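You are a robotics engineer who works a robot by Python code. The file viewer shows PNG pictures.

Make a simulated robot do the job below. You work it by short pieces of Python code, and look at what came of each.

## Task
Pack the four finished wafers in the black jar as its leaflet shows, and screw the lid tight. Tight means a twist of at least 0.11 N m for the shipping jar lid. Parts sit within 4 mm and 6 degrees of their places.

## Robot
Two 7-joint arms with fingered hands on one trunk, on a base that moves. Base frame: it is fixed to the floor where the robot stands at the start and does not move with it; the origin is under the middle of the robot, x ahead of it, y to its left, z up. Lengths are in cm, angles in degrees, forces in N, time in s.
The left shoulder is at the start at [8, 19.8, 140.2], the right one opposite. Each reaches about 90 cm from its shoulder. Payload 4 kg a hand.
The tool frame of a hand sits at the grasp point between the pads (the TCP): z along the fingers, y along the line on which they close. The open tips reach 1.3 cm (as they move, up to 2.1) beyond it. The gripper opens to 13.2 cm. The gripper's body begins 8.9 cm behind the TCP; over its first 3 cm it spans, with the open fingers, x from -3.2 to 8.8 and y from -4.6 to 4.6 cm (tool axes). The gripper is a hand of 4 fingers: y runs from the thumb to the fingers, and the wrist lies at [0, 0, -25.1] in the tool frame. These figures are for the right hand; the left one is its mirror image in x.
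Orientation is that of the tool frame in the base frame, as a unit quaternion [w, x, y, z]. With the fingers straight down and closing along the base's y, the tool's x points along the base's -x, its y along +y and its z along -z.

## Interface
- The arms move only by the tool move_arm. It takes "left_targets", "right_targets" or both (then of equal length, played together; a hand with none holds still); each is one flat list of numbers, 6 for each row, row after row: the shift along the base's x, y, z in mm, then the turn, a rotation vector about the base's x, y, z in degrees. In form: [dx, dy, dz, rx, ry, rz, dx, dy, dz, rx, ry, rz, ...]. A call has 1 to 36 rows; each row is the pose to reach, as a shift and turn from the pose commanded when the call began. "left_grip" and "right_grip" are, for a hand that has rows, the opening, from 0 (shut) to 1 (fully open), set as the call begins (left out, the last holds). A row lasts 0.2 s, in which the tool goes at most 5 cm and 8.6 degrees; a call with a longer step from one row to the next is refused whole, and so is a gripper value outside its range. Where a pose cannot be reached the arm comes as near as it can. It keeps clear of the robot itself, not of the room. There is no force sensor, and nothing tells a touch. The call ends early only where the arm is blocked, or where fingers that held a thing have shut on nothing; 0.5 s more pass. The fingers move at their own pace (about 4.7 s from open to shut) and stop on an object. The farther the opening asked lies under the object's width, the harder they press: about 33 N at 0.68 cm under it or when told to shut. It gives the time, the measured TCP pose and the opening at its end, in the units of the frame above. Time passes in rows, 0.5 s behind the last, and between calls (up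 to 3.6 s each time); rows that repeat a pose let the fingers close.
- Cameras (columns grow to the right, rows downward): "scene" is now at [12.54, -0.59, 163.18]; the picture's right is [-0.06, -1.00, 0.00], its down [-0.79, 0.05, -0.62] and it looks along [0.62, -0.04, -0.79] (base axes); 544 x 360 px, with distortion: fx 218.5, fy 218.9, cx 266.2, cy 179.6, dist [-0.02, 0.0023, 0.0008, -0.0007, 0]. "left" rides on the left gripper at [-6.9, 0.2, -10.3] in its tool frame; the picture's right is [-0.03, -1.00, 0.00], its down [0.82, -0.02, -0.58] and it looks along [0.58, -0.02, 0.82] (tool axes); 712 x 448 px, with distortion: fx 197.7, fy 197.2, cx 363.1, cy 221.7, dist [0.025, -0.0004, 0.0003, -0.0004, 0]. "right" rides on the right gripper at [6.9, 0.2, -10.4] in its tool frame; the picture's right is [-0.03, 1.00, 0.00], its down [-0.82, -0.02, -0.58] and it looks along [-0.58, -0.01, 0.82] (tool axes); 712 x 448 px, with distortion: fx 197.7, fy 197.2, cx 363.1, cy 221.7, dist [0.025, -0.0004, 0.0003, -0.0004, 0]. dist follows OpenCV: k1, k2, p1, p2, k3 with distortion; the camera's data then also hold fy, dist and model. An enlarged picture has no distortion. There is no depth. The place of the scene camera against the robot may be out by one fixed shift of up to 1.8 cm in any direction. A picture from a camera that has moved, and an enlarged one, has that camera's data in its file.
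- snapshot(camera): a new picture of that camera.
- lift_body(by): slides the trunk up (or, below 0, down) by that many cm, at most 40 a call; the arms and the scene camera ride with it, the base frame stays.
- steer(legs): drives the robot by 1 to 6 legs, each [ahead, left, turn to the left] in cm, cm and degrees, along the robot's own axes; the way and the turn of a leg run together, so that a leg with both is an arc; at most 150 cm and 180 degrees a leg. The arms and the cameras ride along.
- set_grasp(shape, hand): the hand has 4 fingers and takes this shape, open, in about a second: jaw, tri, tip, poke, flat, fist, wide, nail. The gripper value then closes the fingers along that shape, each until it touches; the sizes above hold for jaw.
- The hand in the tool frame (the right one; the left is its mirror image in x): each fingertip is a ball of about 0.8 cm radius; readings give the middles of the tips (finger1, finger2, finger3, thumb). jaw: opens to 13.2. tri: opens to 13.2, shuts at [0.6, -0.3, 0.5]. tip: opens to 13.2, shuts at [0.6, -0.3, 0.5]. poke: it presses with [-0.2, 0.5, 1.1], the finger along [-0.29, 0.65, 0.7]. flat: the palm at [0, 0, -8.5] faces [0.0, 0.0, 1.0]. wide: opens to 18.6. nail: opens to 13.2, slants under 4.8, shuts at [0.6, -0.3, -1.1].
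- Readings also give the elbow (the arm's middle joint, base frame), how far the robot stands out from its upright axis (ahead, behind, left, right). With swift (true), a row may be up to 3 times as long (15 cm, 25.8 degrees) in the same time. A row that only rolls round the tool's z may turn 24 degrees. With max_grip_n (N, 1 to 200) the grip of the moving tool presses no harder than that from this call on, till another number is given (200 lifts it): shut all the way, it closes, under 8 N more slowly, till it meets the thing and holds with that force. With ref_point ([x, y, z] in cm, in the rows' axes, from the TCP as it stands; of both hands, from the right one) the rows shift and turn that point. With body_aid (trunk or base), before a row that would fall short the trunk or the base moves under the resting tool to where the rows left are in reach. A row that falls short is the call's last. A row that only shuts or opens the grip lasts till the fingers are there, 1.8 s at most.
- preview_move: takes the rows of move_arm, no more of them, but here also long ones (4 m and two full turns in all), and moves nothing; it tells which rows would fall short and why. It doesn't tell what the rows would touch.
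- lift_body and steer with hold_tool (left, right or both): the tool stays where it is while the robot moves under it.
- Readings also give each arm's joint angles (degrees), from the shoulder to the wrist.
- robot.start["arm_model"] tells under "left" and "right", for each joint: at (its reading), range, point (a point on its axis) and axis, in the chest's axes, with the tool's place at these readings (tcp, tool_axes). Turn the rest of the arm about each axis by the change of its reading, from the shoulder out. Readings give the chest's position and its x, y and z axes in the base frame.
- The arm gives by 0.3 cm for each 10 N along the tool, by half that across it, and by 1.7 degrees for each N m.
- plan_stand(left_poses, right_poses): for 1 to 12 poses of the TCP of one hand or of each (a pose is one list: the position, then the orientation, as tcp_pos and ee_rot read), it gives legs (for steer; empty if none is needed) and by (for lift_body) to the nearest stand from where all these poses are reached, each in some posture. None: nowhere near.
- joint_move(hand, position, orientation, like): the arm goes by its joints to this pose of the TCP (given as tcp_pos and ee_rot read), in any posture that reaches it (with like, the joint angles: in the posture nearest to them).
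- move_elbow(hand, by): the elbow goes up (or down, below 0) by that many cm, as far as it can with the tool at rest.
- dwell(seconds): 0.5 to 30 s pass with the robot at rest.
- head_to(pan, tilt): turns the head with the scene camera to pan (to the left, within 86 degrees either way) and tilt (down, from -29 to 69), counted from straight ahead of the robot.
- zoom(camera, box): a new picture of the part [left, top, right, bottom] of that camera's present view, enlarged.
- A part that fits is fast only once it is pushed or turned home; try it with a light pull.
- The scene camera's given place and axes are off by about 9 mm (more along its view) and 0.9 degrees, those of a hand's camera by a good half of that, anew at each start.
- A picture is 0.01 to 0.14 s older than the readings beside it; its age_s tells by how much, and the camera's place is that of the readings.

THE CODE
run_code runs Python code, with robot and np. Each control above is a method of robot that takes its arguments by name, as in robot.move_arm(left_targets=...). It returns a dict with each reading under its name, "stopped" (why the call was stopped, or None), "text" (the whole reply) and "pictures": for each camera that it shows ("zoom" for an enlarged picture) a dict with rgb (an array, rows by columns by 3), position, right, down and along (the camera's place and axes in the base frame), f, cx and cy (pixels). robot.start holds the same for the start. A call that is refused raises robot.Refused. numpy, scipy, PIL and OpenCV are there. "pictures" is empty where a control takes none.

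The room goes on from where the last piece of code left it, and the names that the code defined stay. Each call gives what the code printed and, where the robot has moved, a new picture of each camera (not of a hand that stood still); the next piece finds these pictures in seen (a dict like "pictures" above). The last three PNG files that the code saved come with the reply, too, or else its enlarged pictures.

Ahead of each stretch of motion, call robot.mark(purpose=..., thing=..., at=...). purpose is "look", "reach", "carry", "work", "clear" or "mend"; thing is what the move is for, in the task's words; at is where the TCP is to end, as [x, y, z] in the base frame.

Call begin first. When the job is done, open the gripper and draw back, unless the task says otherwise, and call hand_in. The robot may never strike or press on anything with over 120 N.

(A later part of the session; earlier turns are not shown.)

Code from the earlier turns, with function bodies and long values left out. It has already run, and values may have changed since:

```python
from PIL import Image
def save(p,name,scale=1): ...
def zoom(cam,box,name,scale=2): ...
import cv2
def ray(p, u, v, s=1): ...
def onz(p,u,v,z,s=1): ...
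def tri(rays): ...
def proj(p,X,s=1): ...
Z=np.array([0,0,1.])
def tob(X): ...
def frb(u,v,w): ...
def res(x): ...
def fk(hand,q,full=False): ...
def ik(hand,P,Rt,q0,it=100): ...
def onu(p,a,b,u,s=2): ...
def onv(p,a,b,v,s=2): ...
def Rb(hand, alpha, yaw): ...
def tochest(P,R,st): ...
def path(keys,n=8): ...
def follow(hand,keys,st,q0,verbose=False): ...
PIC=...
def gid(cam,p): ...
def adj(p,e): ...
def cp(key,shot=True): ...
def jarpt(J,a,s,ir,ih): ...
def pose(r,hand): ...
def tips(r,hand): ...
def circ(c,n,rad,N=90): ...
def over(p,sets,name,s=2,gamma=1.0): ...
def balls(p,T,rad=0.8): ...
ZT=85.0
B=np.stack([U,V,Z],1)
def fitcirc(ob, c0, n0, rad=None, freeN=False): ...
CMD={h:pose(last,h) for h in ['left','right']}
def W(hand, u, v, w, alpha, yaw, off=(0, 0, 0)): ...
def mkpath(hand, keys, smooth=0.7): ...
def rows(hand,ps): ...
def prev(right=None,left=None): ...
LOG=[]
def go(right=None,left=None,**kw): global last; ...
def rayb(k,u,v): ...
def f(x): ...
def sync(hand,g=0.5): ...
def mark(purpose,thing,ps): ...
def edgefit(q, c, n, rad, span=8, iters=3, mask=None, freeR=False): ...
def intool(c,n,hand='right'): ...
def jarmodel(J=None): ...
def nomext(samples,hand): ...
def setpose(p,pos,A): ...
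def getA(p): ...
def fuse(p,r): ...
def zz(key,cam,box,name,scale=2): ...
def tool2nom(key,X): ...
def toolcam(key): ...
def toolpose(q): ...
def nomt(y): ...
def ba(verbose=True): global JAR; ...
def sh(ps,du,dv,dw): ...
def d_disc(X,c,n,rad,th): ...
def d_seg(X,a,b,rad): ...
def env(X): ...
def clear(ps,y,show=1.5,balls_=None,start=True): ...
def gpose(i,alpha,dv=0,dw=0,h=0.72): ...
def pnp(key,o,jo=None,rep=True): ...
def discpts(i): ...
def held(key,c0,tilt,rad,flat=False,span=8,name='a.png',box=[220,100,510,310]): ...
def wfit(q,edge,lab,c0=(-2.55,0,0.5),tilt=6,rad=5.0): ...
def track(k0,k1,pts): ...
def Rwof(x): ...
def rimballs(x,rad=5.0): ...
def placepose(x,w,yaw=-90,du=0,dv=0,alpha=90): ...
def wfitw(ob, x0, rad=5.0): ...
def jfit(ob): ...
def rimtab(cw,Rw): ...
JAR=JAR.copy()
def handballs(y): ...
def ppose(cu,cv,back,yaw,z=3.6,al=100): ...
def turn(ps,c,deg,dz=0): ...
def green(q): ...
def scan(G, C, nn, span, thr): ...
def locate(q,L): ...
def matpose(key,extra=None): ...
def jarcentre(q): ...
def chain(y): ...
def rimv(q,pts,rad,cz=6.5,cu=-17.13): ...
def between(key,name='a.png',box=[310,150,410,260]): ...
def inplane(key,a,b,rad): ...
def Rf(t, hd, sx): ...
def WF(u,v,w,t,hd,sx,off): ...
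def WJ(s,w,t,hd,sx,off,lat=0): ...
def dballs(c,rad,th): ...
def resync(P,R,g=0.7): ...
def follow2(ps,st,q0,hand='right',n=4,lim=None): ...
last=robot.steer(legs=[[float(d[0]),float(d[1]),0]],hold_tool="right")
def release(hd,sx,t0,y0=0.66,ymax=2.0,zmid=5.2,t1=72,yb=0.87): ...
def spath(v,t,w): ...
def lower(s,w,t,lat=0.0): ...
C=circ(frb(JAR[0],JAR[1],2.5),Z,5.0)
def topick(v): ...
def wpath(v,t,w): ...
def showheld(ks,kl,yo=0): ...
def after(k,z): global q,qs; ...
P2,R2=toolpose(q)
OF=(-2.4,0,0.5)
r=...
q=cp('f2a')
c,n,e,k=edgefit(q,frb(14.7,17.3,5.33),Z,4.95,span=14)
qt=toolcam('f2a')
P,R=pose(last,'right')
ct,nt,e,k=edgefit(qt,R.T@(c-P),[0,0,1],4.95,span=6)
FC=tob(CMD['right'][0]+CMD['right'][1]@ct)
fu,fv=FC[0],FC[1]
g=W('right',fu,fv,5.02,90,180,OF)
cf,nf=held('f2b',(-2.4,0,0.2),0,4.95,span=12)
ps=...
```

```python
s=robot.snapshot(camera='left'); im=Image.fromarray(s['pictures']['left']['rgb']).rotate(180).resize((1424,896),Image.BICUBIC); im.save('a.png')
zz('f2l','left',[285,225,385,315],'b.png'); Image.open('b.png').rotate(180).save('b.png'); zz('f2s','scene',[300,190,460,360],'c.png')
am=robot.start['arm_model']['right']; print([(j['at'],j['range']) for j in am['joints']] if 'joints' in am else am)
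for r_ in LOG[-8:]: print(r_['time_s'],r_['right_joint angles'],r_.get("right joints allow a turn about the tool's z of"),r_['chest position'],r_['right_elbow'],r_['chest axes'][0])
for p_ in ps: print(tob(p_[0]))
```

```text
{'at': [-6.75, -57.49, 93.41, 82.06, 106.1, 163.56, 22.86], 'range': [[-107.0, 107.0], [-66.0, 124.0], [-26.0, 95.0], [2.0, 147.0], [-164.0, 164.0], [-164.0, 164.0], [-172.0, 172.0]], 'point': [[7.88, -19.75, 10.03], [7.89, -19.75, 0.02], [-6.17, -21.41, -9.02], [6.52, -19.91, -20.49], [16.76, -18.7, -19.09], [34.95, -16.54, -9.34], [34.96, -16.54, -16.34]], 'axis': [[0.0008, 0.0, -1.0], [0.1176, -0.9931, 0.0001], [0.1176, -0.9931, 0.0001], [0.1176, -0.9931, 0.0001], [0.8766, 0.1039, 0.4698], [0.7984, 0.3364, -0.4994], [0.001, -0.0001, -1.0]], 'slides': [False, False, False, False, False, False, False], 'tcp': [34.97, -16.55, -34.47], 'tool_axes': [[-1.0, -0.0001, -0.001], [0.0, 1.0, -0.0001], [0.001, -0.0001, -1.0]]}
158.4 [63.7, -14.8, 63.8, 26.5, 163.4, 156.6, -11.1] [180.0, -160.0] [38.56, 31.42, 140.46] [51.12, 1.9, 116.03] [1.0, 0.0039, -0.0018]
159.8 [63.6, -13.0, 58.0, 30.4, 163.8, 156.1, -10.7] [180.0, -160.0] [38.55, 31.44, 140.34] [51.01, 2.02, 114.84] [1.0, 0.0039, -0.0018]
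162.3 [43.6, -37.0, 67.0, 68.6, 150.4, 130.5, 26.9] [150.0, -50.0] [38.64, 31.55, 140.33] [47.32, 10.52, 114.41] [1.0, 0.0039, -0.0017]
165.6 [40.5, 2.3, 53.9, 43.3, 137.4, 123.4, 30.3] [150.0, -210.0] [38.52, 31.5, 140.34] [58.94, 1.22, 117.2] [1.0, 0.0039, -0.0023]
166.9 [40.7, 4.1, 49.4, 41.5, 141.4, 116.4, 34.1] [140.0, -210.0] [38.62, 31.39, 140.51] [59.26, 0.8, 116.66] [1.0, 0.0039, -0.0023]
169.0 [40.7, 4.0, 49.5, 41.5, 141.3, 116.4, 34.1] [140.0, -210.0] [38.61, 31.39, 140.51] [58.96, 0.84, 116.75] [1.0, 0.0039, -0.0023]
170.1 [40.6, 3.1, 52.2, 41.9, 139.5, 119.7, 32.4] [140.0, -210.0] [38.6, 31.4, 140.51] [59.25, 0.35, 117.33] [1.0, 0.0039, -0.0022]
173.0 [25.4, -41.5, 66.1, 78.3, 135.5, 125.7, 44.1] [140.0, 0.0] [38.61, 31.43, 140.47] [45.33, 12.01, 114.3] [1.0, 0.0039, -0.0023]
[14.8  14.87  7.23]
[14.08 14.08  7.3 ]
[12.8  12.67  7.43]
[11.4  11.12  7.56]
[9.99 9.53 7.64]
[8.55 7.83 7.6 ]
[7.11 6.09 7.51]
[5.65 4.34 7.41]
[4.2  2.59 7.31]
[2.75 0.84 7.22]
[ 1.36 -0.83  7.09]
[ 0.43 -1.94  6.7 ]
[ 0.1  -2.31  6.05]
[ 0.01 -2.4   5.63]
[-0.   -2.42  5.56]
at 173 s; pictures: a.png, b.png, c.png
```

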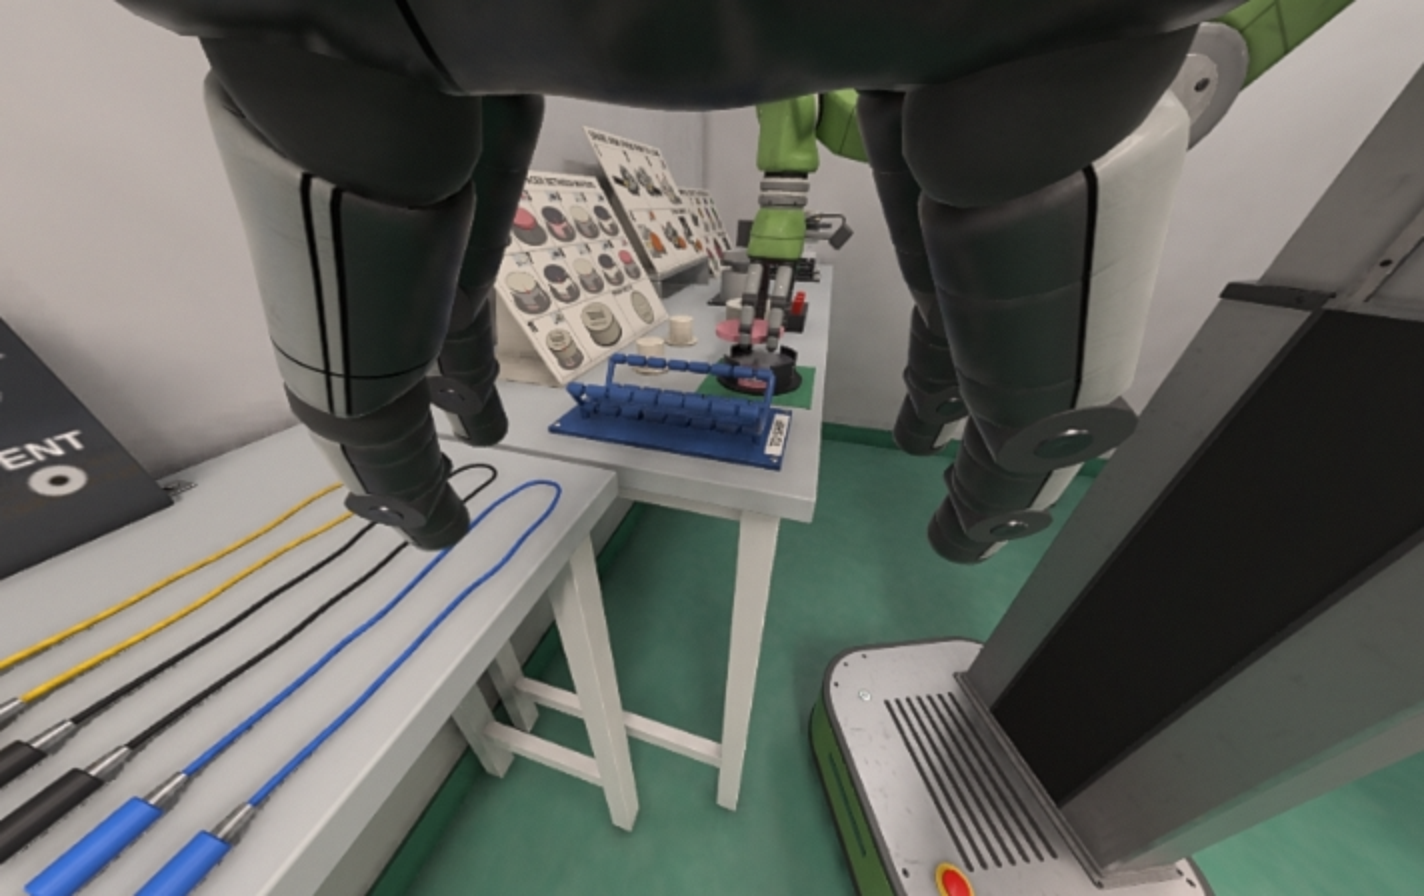

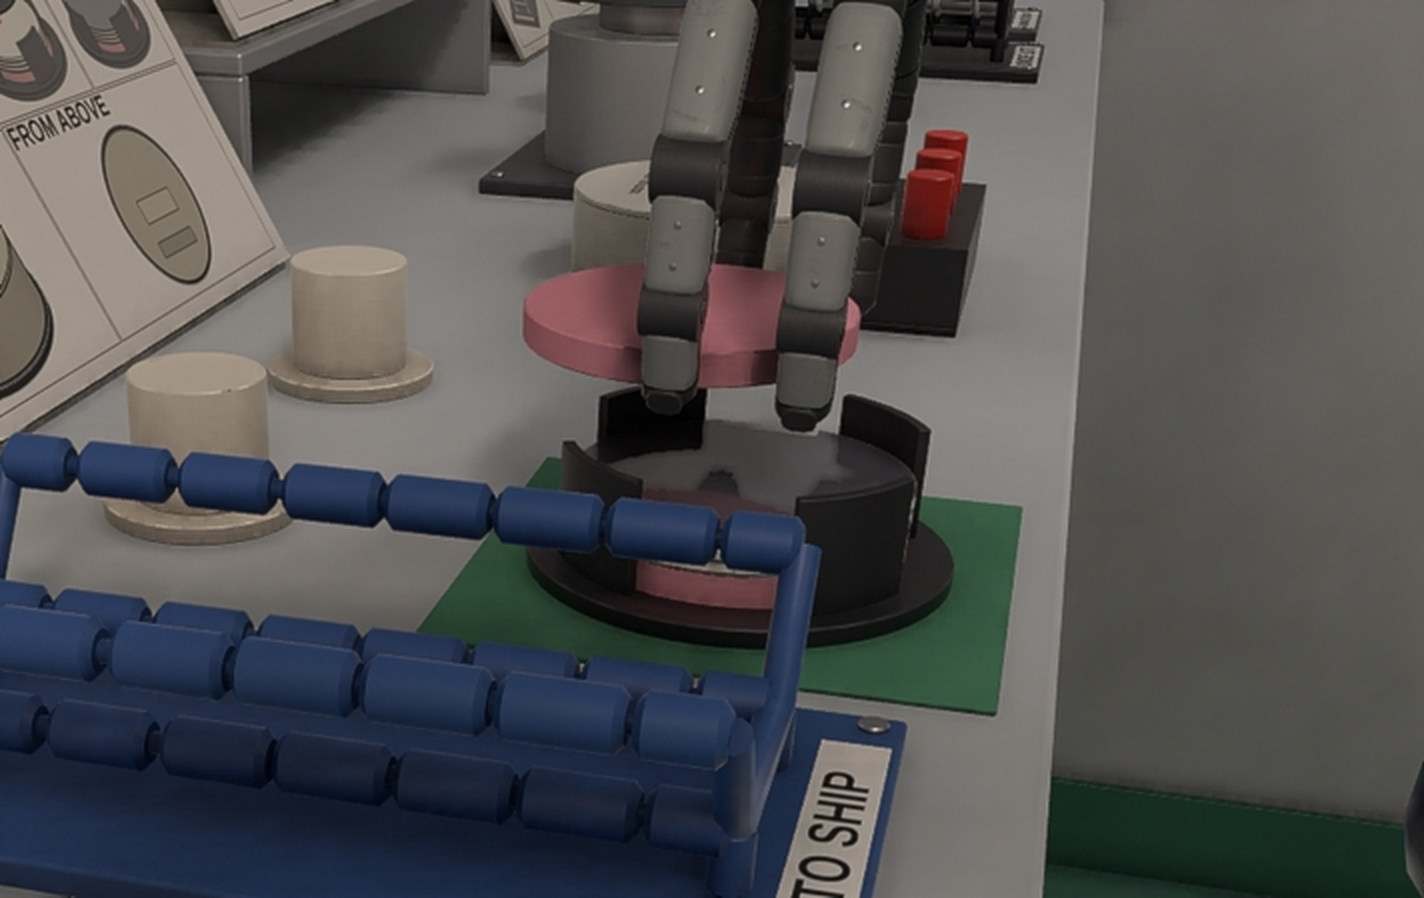

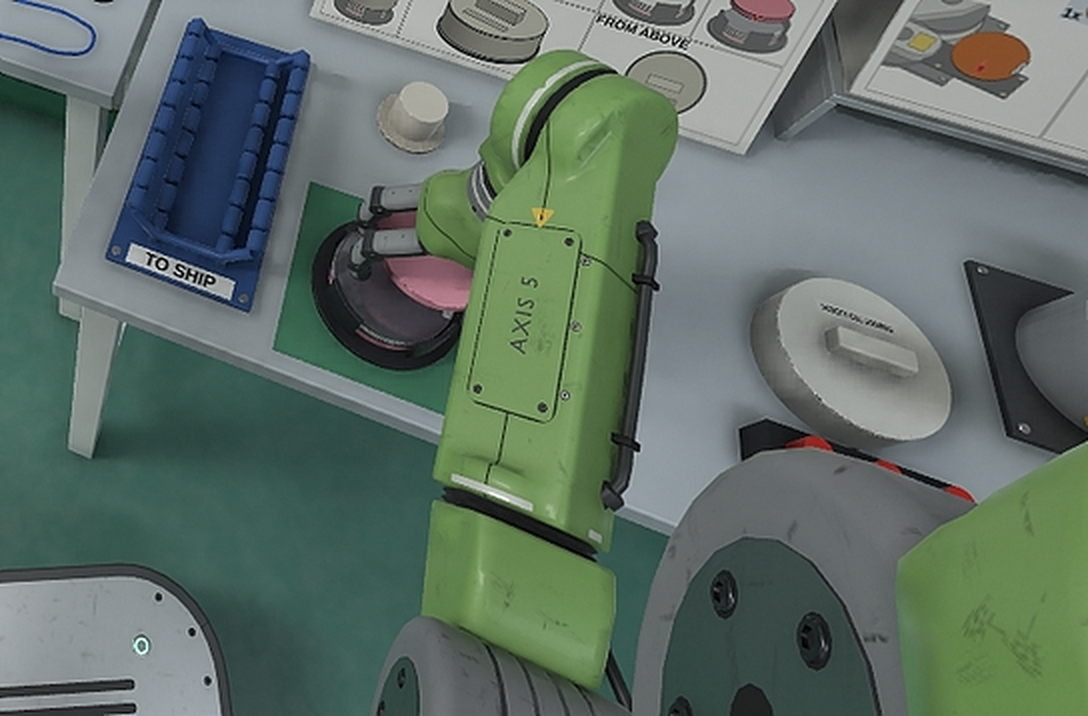

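```python
q0=last['right_joint angles']; p_,R_,pts,axs=fk('right',q0,True); print(pts)
for r_ in LOG[-6:-5]: print(fk('right',r_['right_joint angles'],True)[2][2:4])
zz('lidS','scene',[420,245,500,320],'a.png'); zz('lidB','right',[0,110,220,310],'b.png')
```

```text
[[  7.88 -19.75  10.03]
 [  7.89 -19.75   0.02]
 [ -2.15 -14.97 -12.57]
 [  7.13 -19.38 -26.33]
 [ 16.46 -23.81 -27.66]
 [ 34.73 -32.48 -23.01]
 [ 34.96 -32.61 -30.  ]]
[[  0.58 -12.78 -13.4 ]
 [  8.93 -20.72 -26.13]]
at 173 s; pictures: a.png, b.png
```

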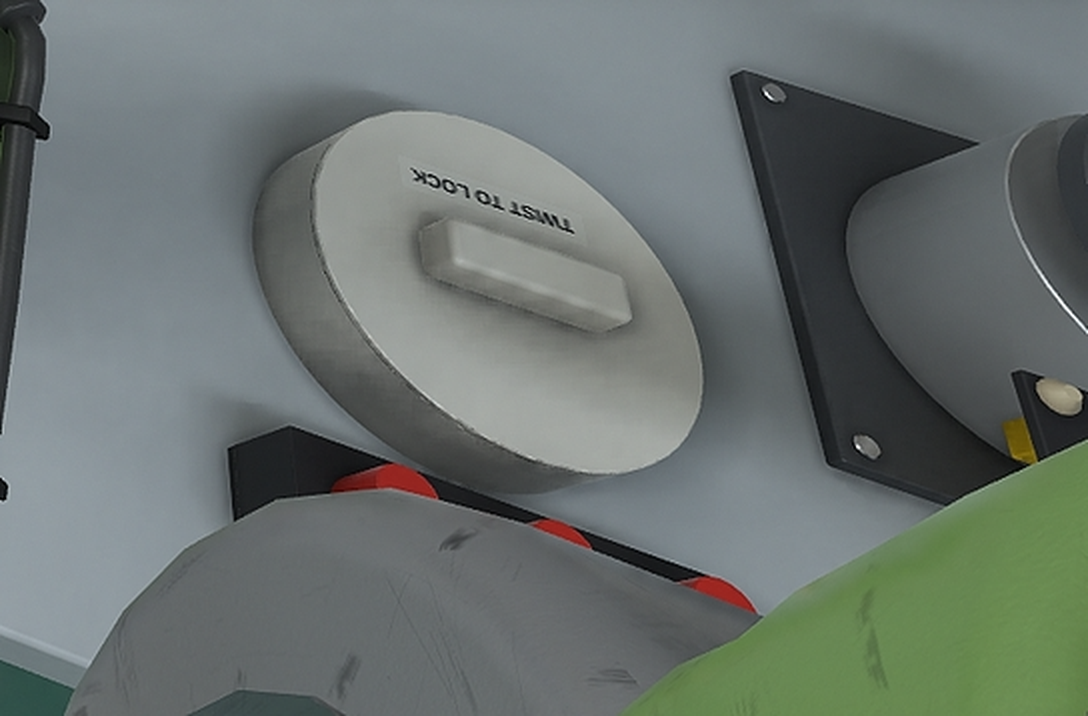

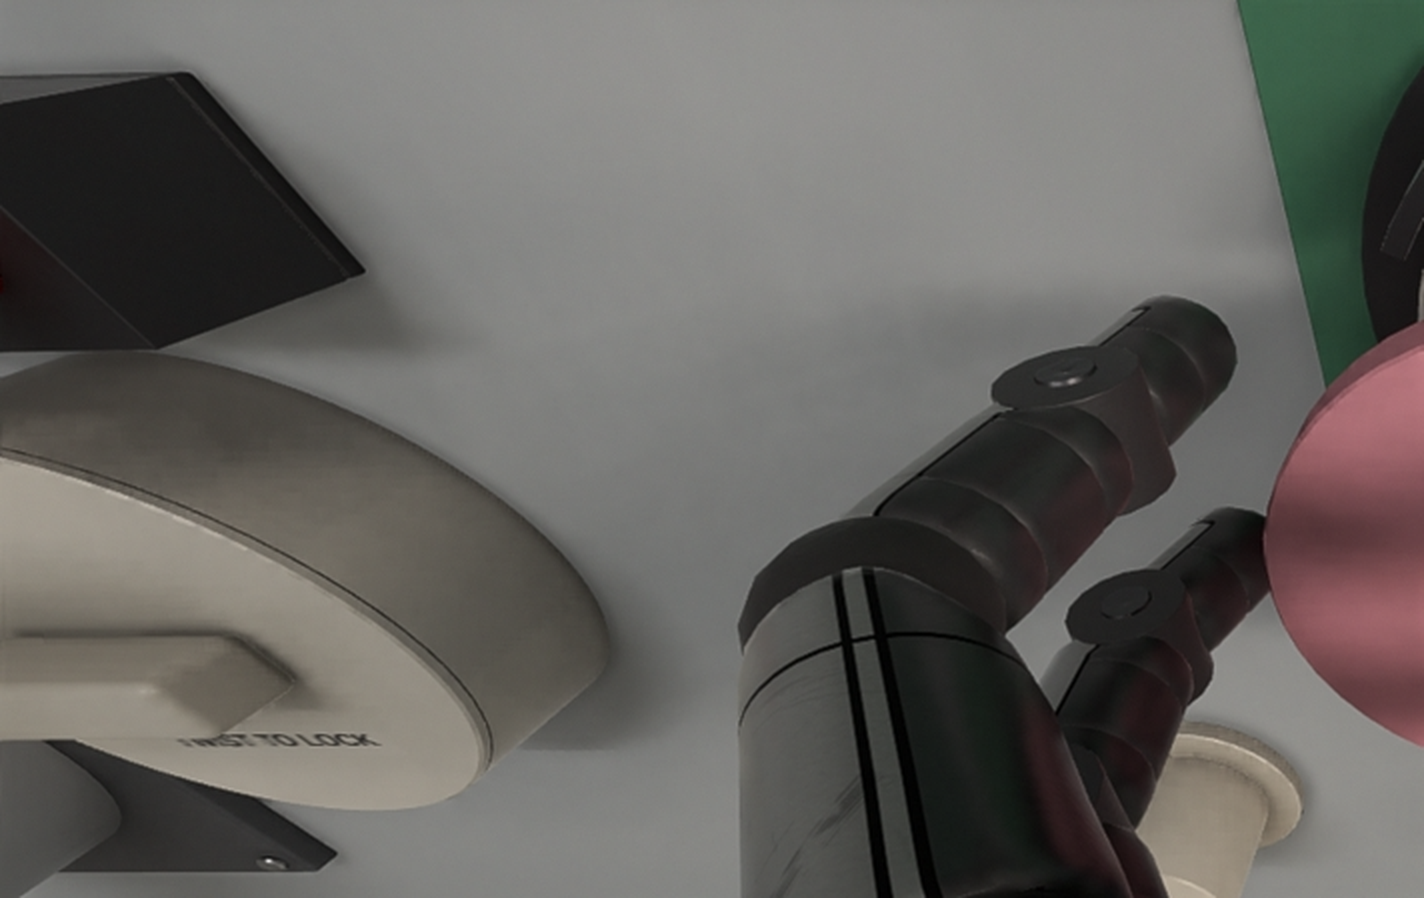

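```python
seam=[('lidA',[(272,0),(400,130),(500,255),(580,385),(628,510),(638,600),(615,685)]),('lidB',[(0,449),(150,492),(300,565),(420,645),(490,735)]),('lidS',[(313,200),(335,290),(390,370),(470,435),(560,470)])]
bot=[('lidA',[(490,15),(600,125),(700,260),(770,410),(795,530),(770,630)]),('lidB',[(130,351),(280,388),(420,455),(540,545),(605,630)]),('lidS',[(253,235),(275,318),(330,398),(410,463),(510,493)])]
cs=fitcirc(seam,[35,9,3.6],[0,0,1]); cb=fitcirc(bot,[35,9,0],[0,0,1]); print(cs,cb)
def tri2(ob):
    A=np.zeros((3,3)); b=np.zeros(3)
    for k,w in ob:
        o,d=ray(cp(k),*w,2); M=np.eye(3)-np.outer(d,d); A+=M; b+=M@o
    return tob(np.linalg.solve(A,b))
print('bar top W-front',tri2([('lidA',(90,284)),('lidB',(150,690)),('lidS',(449,261))]))
print('bar top W-back',tri2([('lidA',(214,422)),('lidB',(205,737)),('lidS',(449,220))]))
for w in [(449,261),(449,220),(619,273),(620,316)]: print(tob(onz(cp('lidS'),*w,ZT+5.7,2)))
for w in [(732,77),(828,466),(848,235),(1010,190),(1016,372),(1006,422)]: print(w,tob(onz(cp('lidS'),*w,ZT+0.5,2)))
for st in [(-13.6,-45.8,23.7,140.5),(-3.6,-51.8,23.7,140.5),(-3.6,-49.8,23.7,140.5),(-7,-52,23.7,140.5)]:
    seq=[CMD['right'],W('right',0,0,3.9,92,179.5,cf),W('right',0,0,8,90,180),W('right',20,5,11,90,270),W('right',35,9,9,90,270),W('right',35,9,5.3,90,270),W('right',35,9,11,90,270),W('right',0,0,11,90,360),W('right',0,0,6,90,360),W('right',0,0,6,90,270),W('right',0,0,6,90,180),W('right',0,0,6,90,90),W('right',0,0,6,90,60)]
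    es,qs_=follow2(seq,st,q0); print(st); print(np.c_[es,qs_].round(0))
```

```text
(array([35.4 ,  7.22,  3.37]), np.float64(6.006640274259416), array([0., 0., 1.]), np.float64(1.3059907526861856)) (array([35.28,  7.16,  0.21]), np.float64(6.133174353751716), array([0., 0., 1.]), np.float64(1.9263218816684309))
bar top W-front [32.62  6.44  5.4 ]
bar top W-back [32.68  7.91  5.42]
[32.31  6.27  5.7 ]
[32.51  7.82  5.7 ]
[37.81  7.98  5.7 ]
[37.57  6.39  5.7 ]
(732, 77) [47.44 21.06  0.5 ]
(828, 466) [47.47  6.3   0.5 ]
(848, 235) [50.19 15.72  0.5 ]
(1010, 190) [56.48 19.93  0.5 ]
(1016, 372) [54.69 12.37  0.5 ]
(1006, 422) [53.84 10.28  0.5 ]
(-13.6, -45.8, 23.7, 140.5)
[[   0.   25.  -41.   66.   78.  136.  126.   45.]
 [   0.   21.  -43.   60.   82.  140.  119.   53.]
 [   0.   21.  -40.   68.   76.  133.  130.   45.]
 [   0.   51.  -24.   83.   40.  137.  124.  -71.]
 [   0.   64.   15.   56.   20.  144.  111.  -76.]
 [   0.   64.   17.   49.   21.  147.  105.  -73.]
 [   0.   64.   15.   59.   20.  142.  114.  -78.]
 [   0.   21.  -54.   95.   58.  138.  122. -130.]
 [   0.   21.  -50.   86.   56.  143.  113. -125.]
 [   0.   21.  -44.   75.   66.  139.  120.  -38.]
 [   0.   21.  -38.   63.   76.  135.  127.   47.]
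 [   0.   21.  -31.   50.   86.  131.  134.  133.]
 [   0.   21.  -28.   46.   90.  129.  136.  161.]]
(-3.6, -51.8, 23.7, 140.5)
[[   0.    9.  -23.   61.   66.  135.  126.   60.]
 [   0.    5.  -25.   56.   69.  138.  120.   68.]
 [   0.    7.  -21.   62.   62.  133.  130.   60.]
 [   0.   35.  -16.   78.   38.  137.  124.  -55.]
 [   0.   51.   13.   57.   22.  143.  112.  -64.]
 [   0.   51.   15.   50.   23.  146.  106.  -61.]
 [   0.   51.   12.   60.   22.  141.  116.  -66.]
 [   0.    7.  -32.   93.   35.  140.  119. -113.]
 [   0.    7.  -29.   85.   35.  144.  110. -109.]
 [   0.    7.  -26.   75.   46.  141.  117.  -22.]
 [   0.    7.  -22.   64.   57.  137.  123.   65.]
 [   0.    7.  -17.   52.   67.  134.  129.  151.]
 [   0.    7.    8.    1.  103.  121.  147.  168.]]
(-3.6, -49.8, 23.7, 140.5)
[[   0.    8.  -28.   62.   70.  134.  127.   60.]
 [   0.    4.  -29.   56.   72.  138.  121.   69.]
 [   0.    6.  -25.   63.   66.  132.  131.   60.]
 [   0.   36.  -22.   81.   41.  136.  125.  -56.]
 [   0.   52.    7.   61.   25.  142.  114.  -66.]
 [   0.   52.    9.   55.   25.  146.  108.  -63.]
 [   0.   52.    6.   65.   25.  140.  118.  -68.]
 [   0.    6.  -38.   95.   40.  139.  119. -113.]
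 [   0.    6.  -35.   86.   40.  144.  111. -108.]
 [   0.    6.  -31.   76.   51.  141.  117.  -21.]
 [   0.    6.  -27.   65.   61.  137.  124.   65.]
 [   0.    6.  -21.   53.   72.  133.  130.  151.]
 [   0.    6.    4.    4.  105.  120.  148.  168.]]
(-7, -52, 23.7, 140.5)
[[   0.   14.  -25.   62.   66.  135.  126.   55.]
 [   0.   10.  -27.   57.   69.  139.  120.   63.]
 [   0.   12.  -23.   63.   63.  133.  130.   55.]
 [   0.   40.  -13.   77.   36.  137.  123.  -59.]
 [   0.   54.   20.   51.   20.  144.  110.  -66.]
 [   0.   54.   22.   44.   20.  148.  103.  -63.]
 [   0.   54.   19.   54.   19.  143.  113.  -68.]
 [   0.   12.  -34.   94.   36.  140.  119. -118.]
 [   0.   12.  -31.   86.   36.  144.  110. -114.]
 [   0.   12.  -28.   76.   47.  141.  117.  -27.]
 [   0.   12.  -24.   65.   58.  137.  123.   59.]
 [   0.   12.  -19.   53.   68.  133.  129.  146.]
 [   0.   12.   -6.   27.   88.  126.  141.  168.]]
at 173 s; pictures: none, as the robot has not moved
```

```python
mark("mend","foam",[CMD['right']])
r=robot.steer(legs=[[-9.5,-6.8,0]],hold_tool='right'); last=r; LOG.append(r); print(r['text'])
CMD['right']=pose(r,'right'); CMD['left']=pose(r,'left'); print(tob(CMD['right'][0]),tob(CMD['left'][0]))
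cf,nf=held('f2c',cf,2,4.95,span=8,box=[200,50,530,310])
q=matpose('f2c'); jc=jarcentre(q); P2,R2=toolpose(q); print('foam top by hand cam',tob(P2+R2@cf),B.T@R2@nf); P,R=pose(last,'right'); print('by readings',tob(P+R@cf))
over(q,[circ(P2+R2@cf,R2@nf,4.95),jarmodel()],'a.png',gamma=0.7)
```

```text
time_s: 175.8
left_tcp_pos: [80.51, 39.06, 101.08]
left_ee_rot: [-0.144, -0.642, 0.743, -0.124]
left_gripper_width: 13.21
left_shape: jaw
left_fingertips: [[-1.71, 7.46, 0.51], [1.81, 7.38, 0.54], [1.8, -7.38, 0.57], [-1.8, -7.47, 0.56]]
left_joint angles: [4.8, 4.2, 41.8, 69.4, 129.3, 164.7, -77.2]
left_elbow: [52.59, 45.59, 114.75]
right_tcp_pos: [74.16, -1.32, 92.11]
right_ee_rot: [0.016, 0.205, 0.979, -0.005]
right_gripper_width: 9.53
right_shape: tip
right_fingertips: [[1.78, 5.52, 0.5], [-1.81, 5.51, 0.6], [-1.85, -5.54, 0.45], [1.79, -5.49, 0.47]]
right_joint angles: [9.2, -23.4, 59.9, 66.9, 134.1, 127.0, 59.3]
right_elbow: [43.23, 4.03, 114.16]
trunk travel left (down, up): [-81.5, 2.5]
robot x, y, heading: [28.98, 24.84, 0.2]
stands out: [60.2, 27.5, 28.9, 34.0]
chest position: [29.01, 24.6, 140.51]
chest axes: [[1.0, 0.0039, -0.0016], [-0.0039, 1.0, 0.0006], [0.0016, -0.0005, 1.0]]
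head pan, tilt: [-3.5, 51.9]
[ 1.98 -0.08  7.11] [-37.59 -10.36  16.08]
in tool [-2.43 -0.02  0.2 ] tilt [ 1.89 -0.39] res 0.25 120
mat [21, 30, 20] [ 0.01  0.02  0.01 -0.01  0.01  0.  ]
jar centre [0.04 0.01 6.39] 47 0.24
foam top by hand cam [1.99 2.4  7.01] [ 0.01 -0.   -1.  ]
by readings [2.   2.35 6.99]
at 176 s; pictures: scene, left, a.png
```

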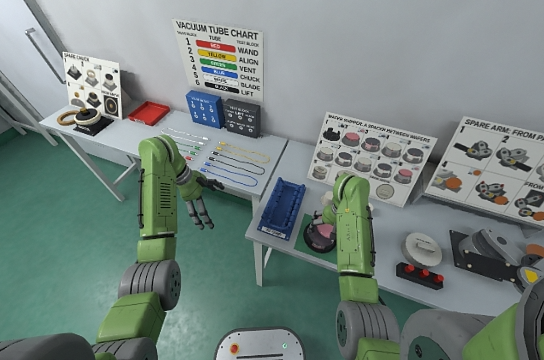

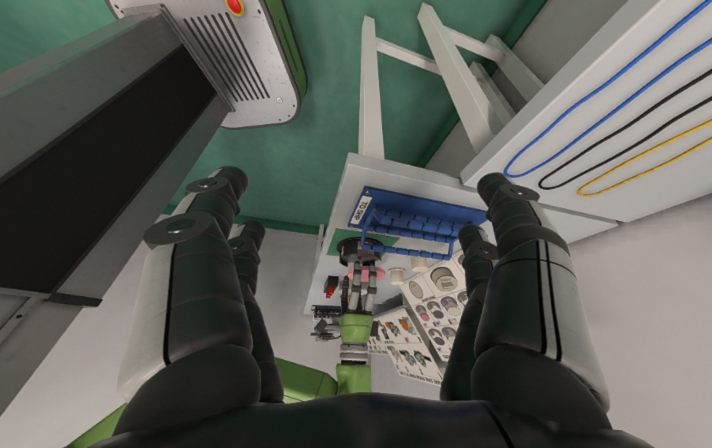

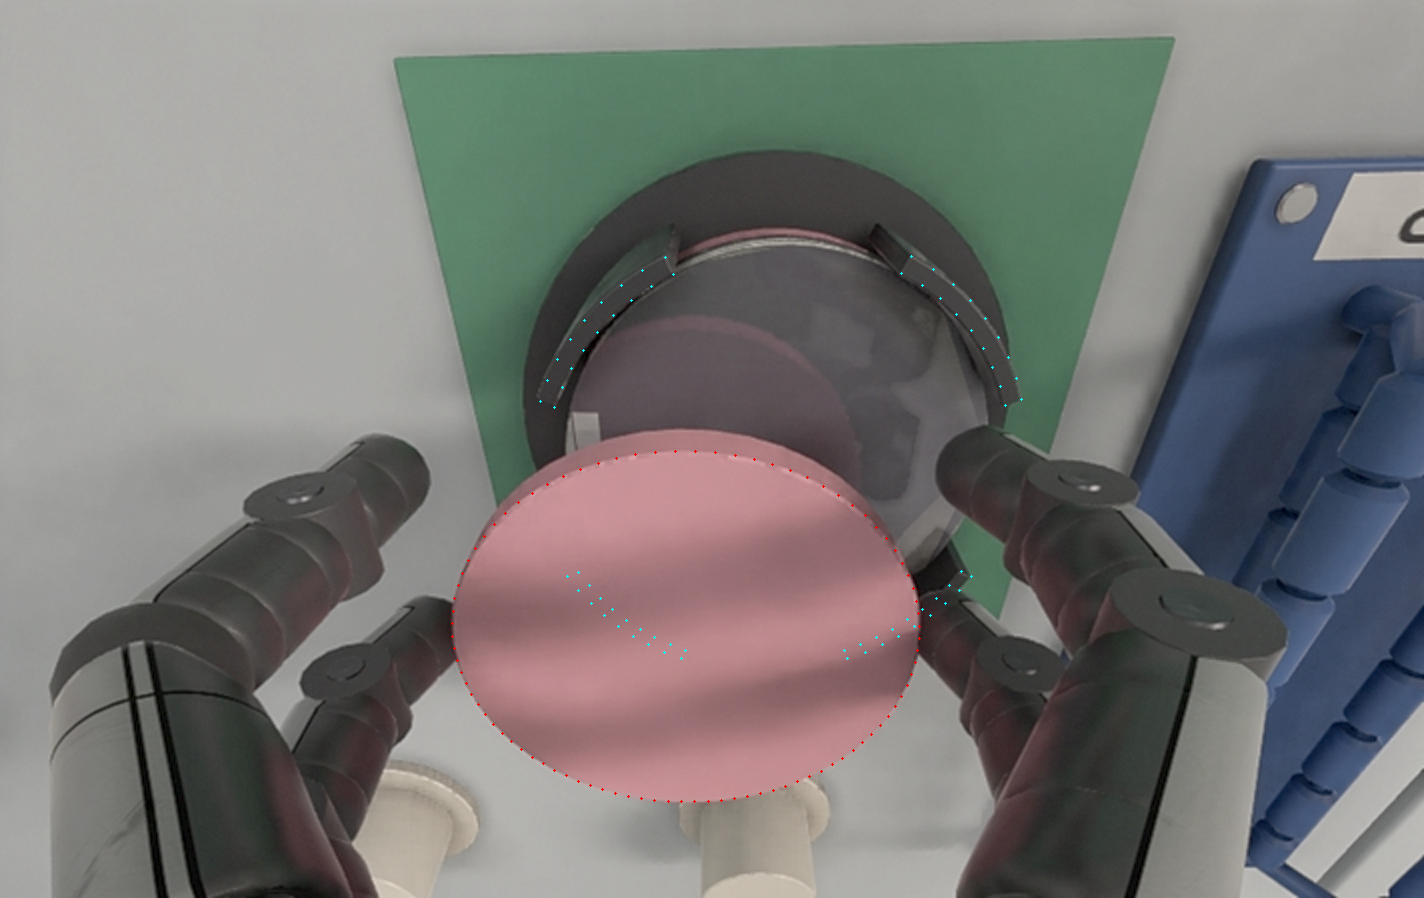

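```python
JAR[:2]=[0.03,0.0]; resync(P2,R2,0.6)
fin=W('right',JAR[0],JAR[1],3.98,92,179.5,cf)
mark("carry","foam",[fin])
ps=mkpath('right',[(W('right',JAR[0]+0.1,JAR[1]+0.1,6.5,92,179.5,cf),1.6),(W('right',JAR[0],JAR[1],5.3,92,179.5,cf),0.9)],0.5)
r=prev(ps); assert 'every row' in r['text']; go(ps)
zz('f2d','right',[200,50,530,310],'a.png'); q=matpose('f2d'); jc=jarcentre(q); P2,R2=toolpose(q); e=tob(P2+R2@cf); print('foam top by hand cam',e,B.T@R2@nf)
d=e[:2]-jc; assert np.abs(d).max()<0.2
dz=e[2]-5.3
ps=[W('right',JAR[0]-0.8*d[0],JAR[1]-0.8*d[1],z-0.7*dz,92,179.5,cf) for z in (5.15,4.8,4.4,4.1,3.98)]; go(ps)
zz('f2d','right',[200,50,530,310],'a.png'); q=matpose('f2d'); jc=jarcentre(q); P2,R2=toolpose(q); e=tob(P2+R2@cf); print('foam top by hand cam',e,B.T@R2@nf)
zz('f2l','left',[320,222,400,282],'b.png'); Image.open('b.png').rotate(180).save('b.png')
```

```text
6 rows: every row is in reach
right fingertips at the last pose, as now bent (base frame): [[73.4, 7.2, 89.8], [76.7, 5.7, 89.9], [72.2, -4.4, 90.0], [68.9, -2.9, 89.9]]
6 rows; t 177.5 stopped None
  right bench [-0.11 -2.52  5.35] err [-0.1  -0.09 -0.06] [-0.27  0.14 -0.12] w 9.51 
   tips [[1.78, 5.52, 0.5], [-1.81, 5.48, 0.52], [-1.85, -5.54, 0.45], [1.79, -5.49, 0.47]] 
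   q [5.3, -26.3, 57.3, 70.8, 136.0, 124.4, 65.4]
mat [18, 30, 17] [ 0.13  0.02  0.04 -0.01  0.04  0.01]
jar centre [0.06 0.06 6.39] 50 0.35
foam top by hand cam [-0.09 -0.1   5.28] [ 0.01 -0.   -1.  ]
5 rows; t 179.0 stopped None
  right bench [ 0.11 -2.25  4.2 ] err [-0.01  0.06  0.09] [-0.38  0.11 -0.12] w 9.49 
   tips [[1.78, 5.52, 0.5], [-1.83, 5.5, 0.51], [-1.85, -5.54, 0.45], [1.79, -5.49, 0.47]] 
   q [5.7, -25.1, 55.0, 70.2, 137.6, 121.8, 66.6]
mat [18, 30, 19, 3] [ 0.01 -0.02  0.03  0.05  0.02 -0.03]
jar centre [0.06 0.06 6.4 ] 43 0.51
foam top by hand cam [0.12 0.1  4.  ] [ 0.01 -0.   -1.  ]
at 179 s; pictures: scene, right, a.png, b.png
```

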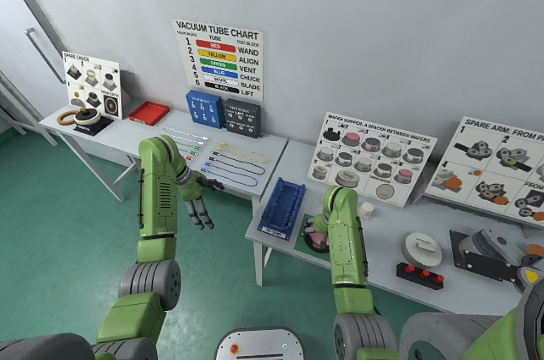

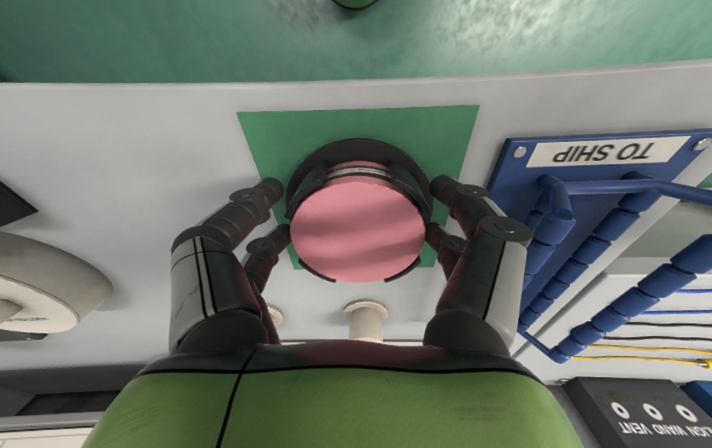

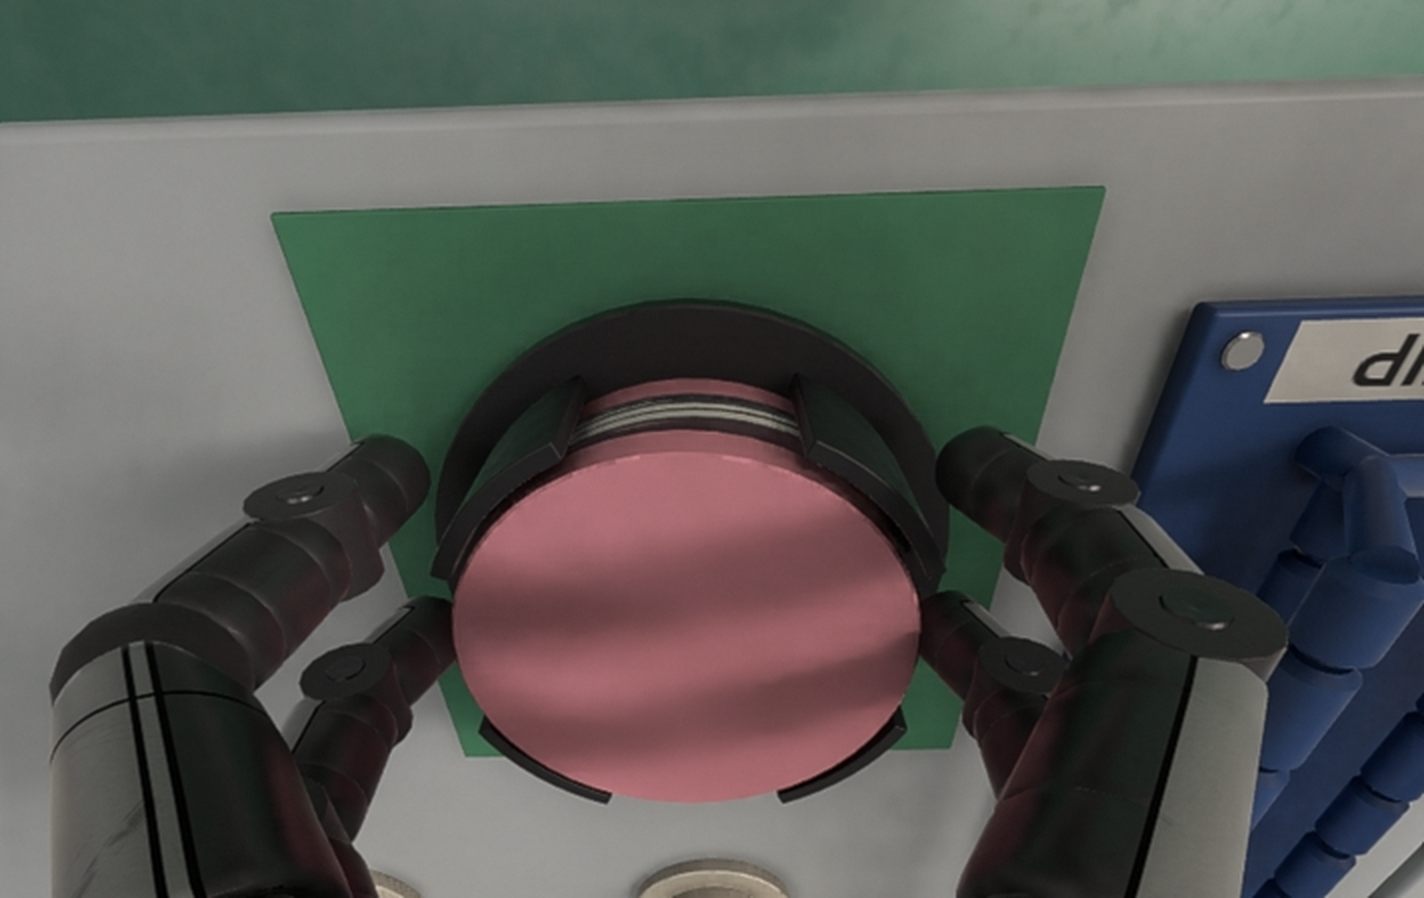

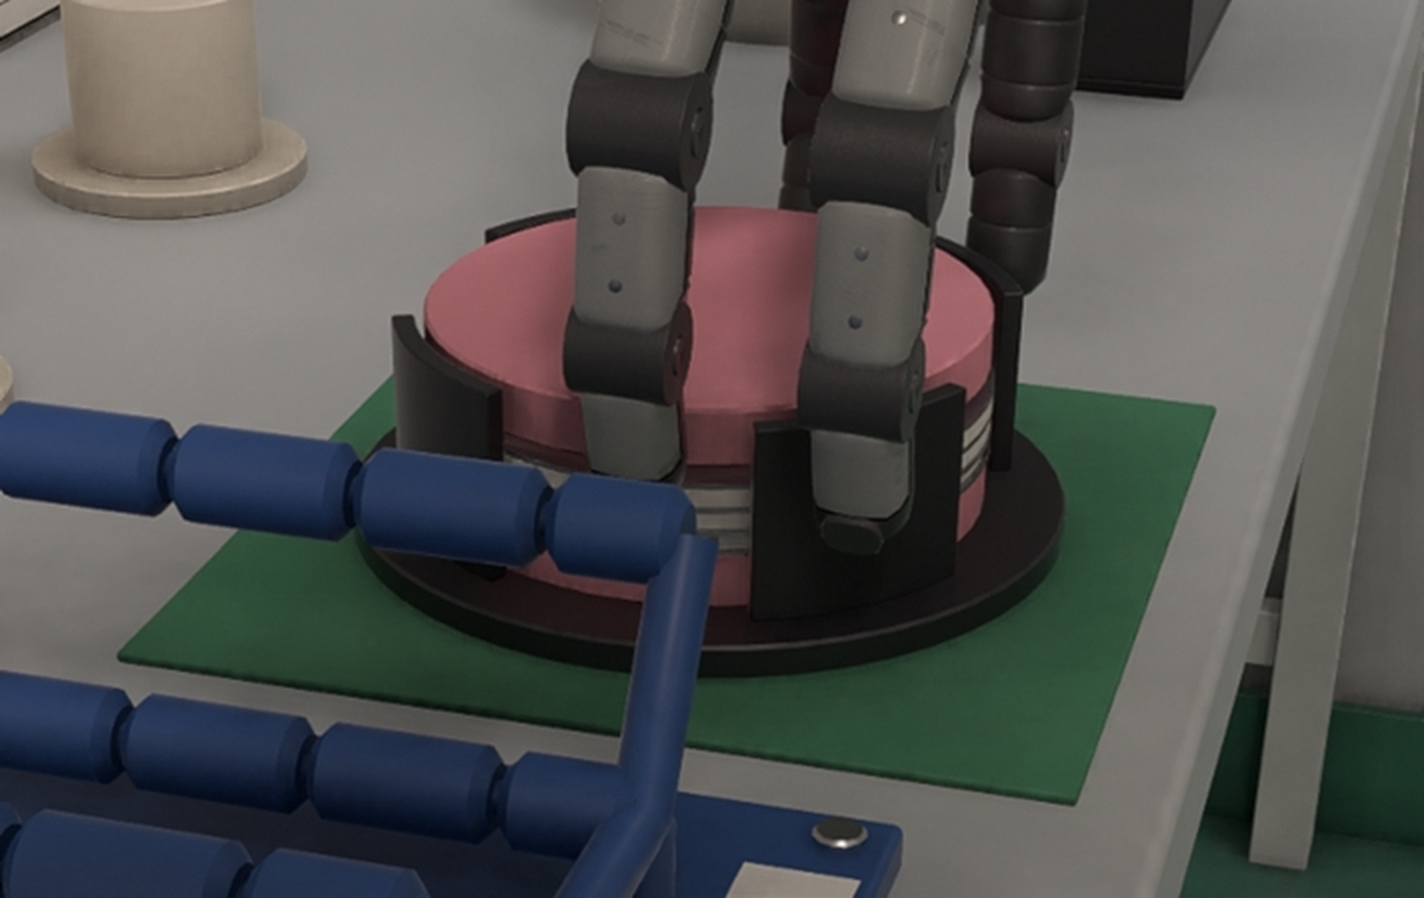

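```python
up=sh(CMD['right'],0,0,3.6); mark("clear","foam",[up])
r=robot.set_grasp(shape='jaw',hand='right'); last=r; LOG.append(r); print(r['time_s'],r['right_gripper_width'],r['right_fingertips'],r['stopped'])
zz('f2e','right',[200,50,530,310],'a.png'); q=matpose('f2e'); jc=jarcentre(q)
c,n,e,k=edgefit(q,frb(0.08,0.08,3.88),Z,4.95,span=4); print(tob(c),B.T@n,e,k)
zz('rim0','right',[275,125,445,232],'c.png'); im=PIC['rim0'][1]['rgb']; Image.fromarray(cv2.resize((255*(im/255.)**0.5).astype(np.uint8),None,fx=2,fy=2,interpolation=cv2.INTER_CUBIC)).save('c.png')
zz('riml0','left',[328,228,392,268],'b.png'); im=PIC['riml0'][1]['rgb']; Image.fromarray(cv2.resize((255*(im/255.)**0.5).astype(np.uint8),None,fx=2,fy=2,interpolation=cv2.INTER_CUBIC)).rotate(180).save('b.png')
```

```text
179.9 12.82 [[1.85, 7.41, 0.42], [-1.77, 7.39, 0.5], [-1.75, -7.41, 0.46], [1.84, -7.27, 0.49]] None
mat [27, 30, 30, 3] [ 0.01 -0.04  0.04  0.07  0.01 -0.02]
jar centre [0.05 0.03 6.38] 51 0.47
[0.11 0.1  3.87] [ 0.   -0.01  1.  ] 0.25129089463455434 120
at 180 s; pictures: scene, right, a.png, c.png, b.png
```

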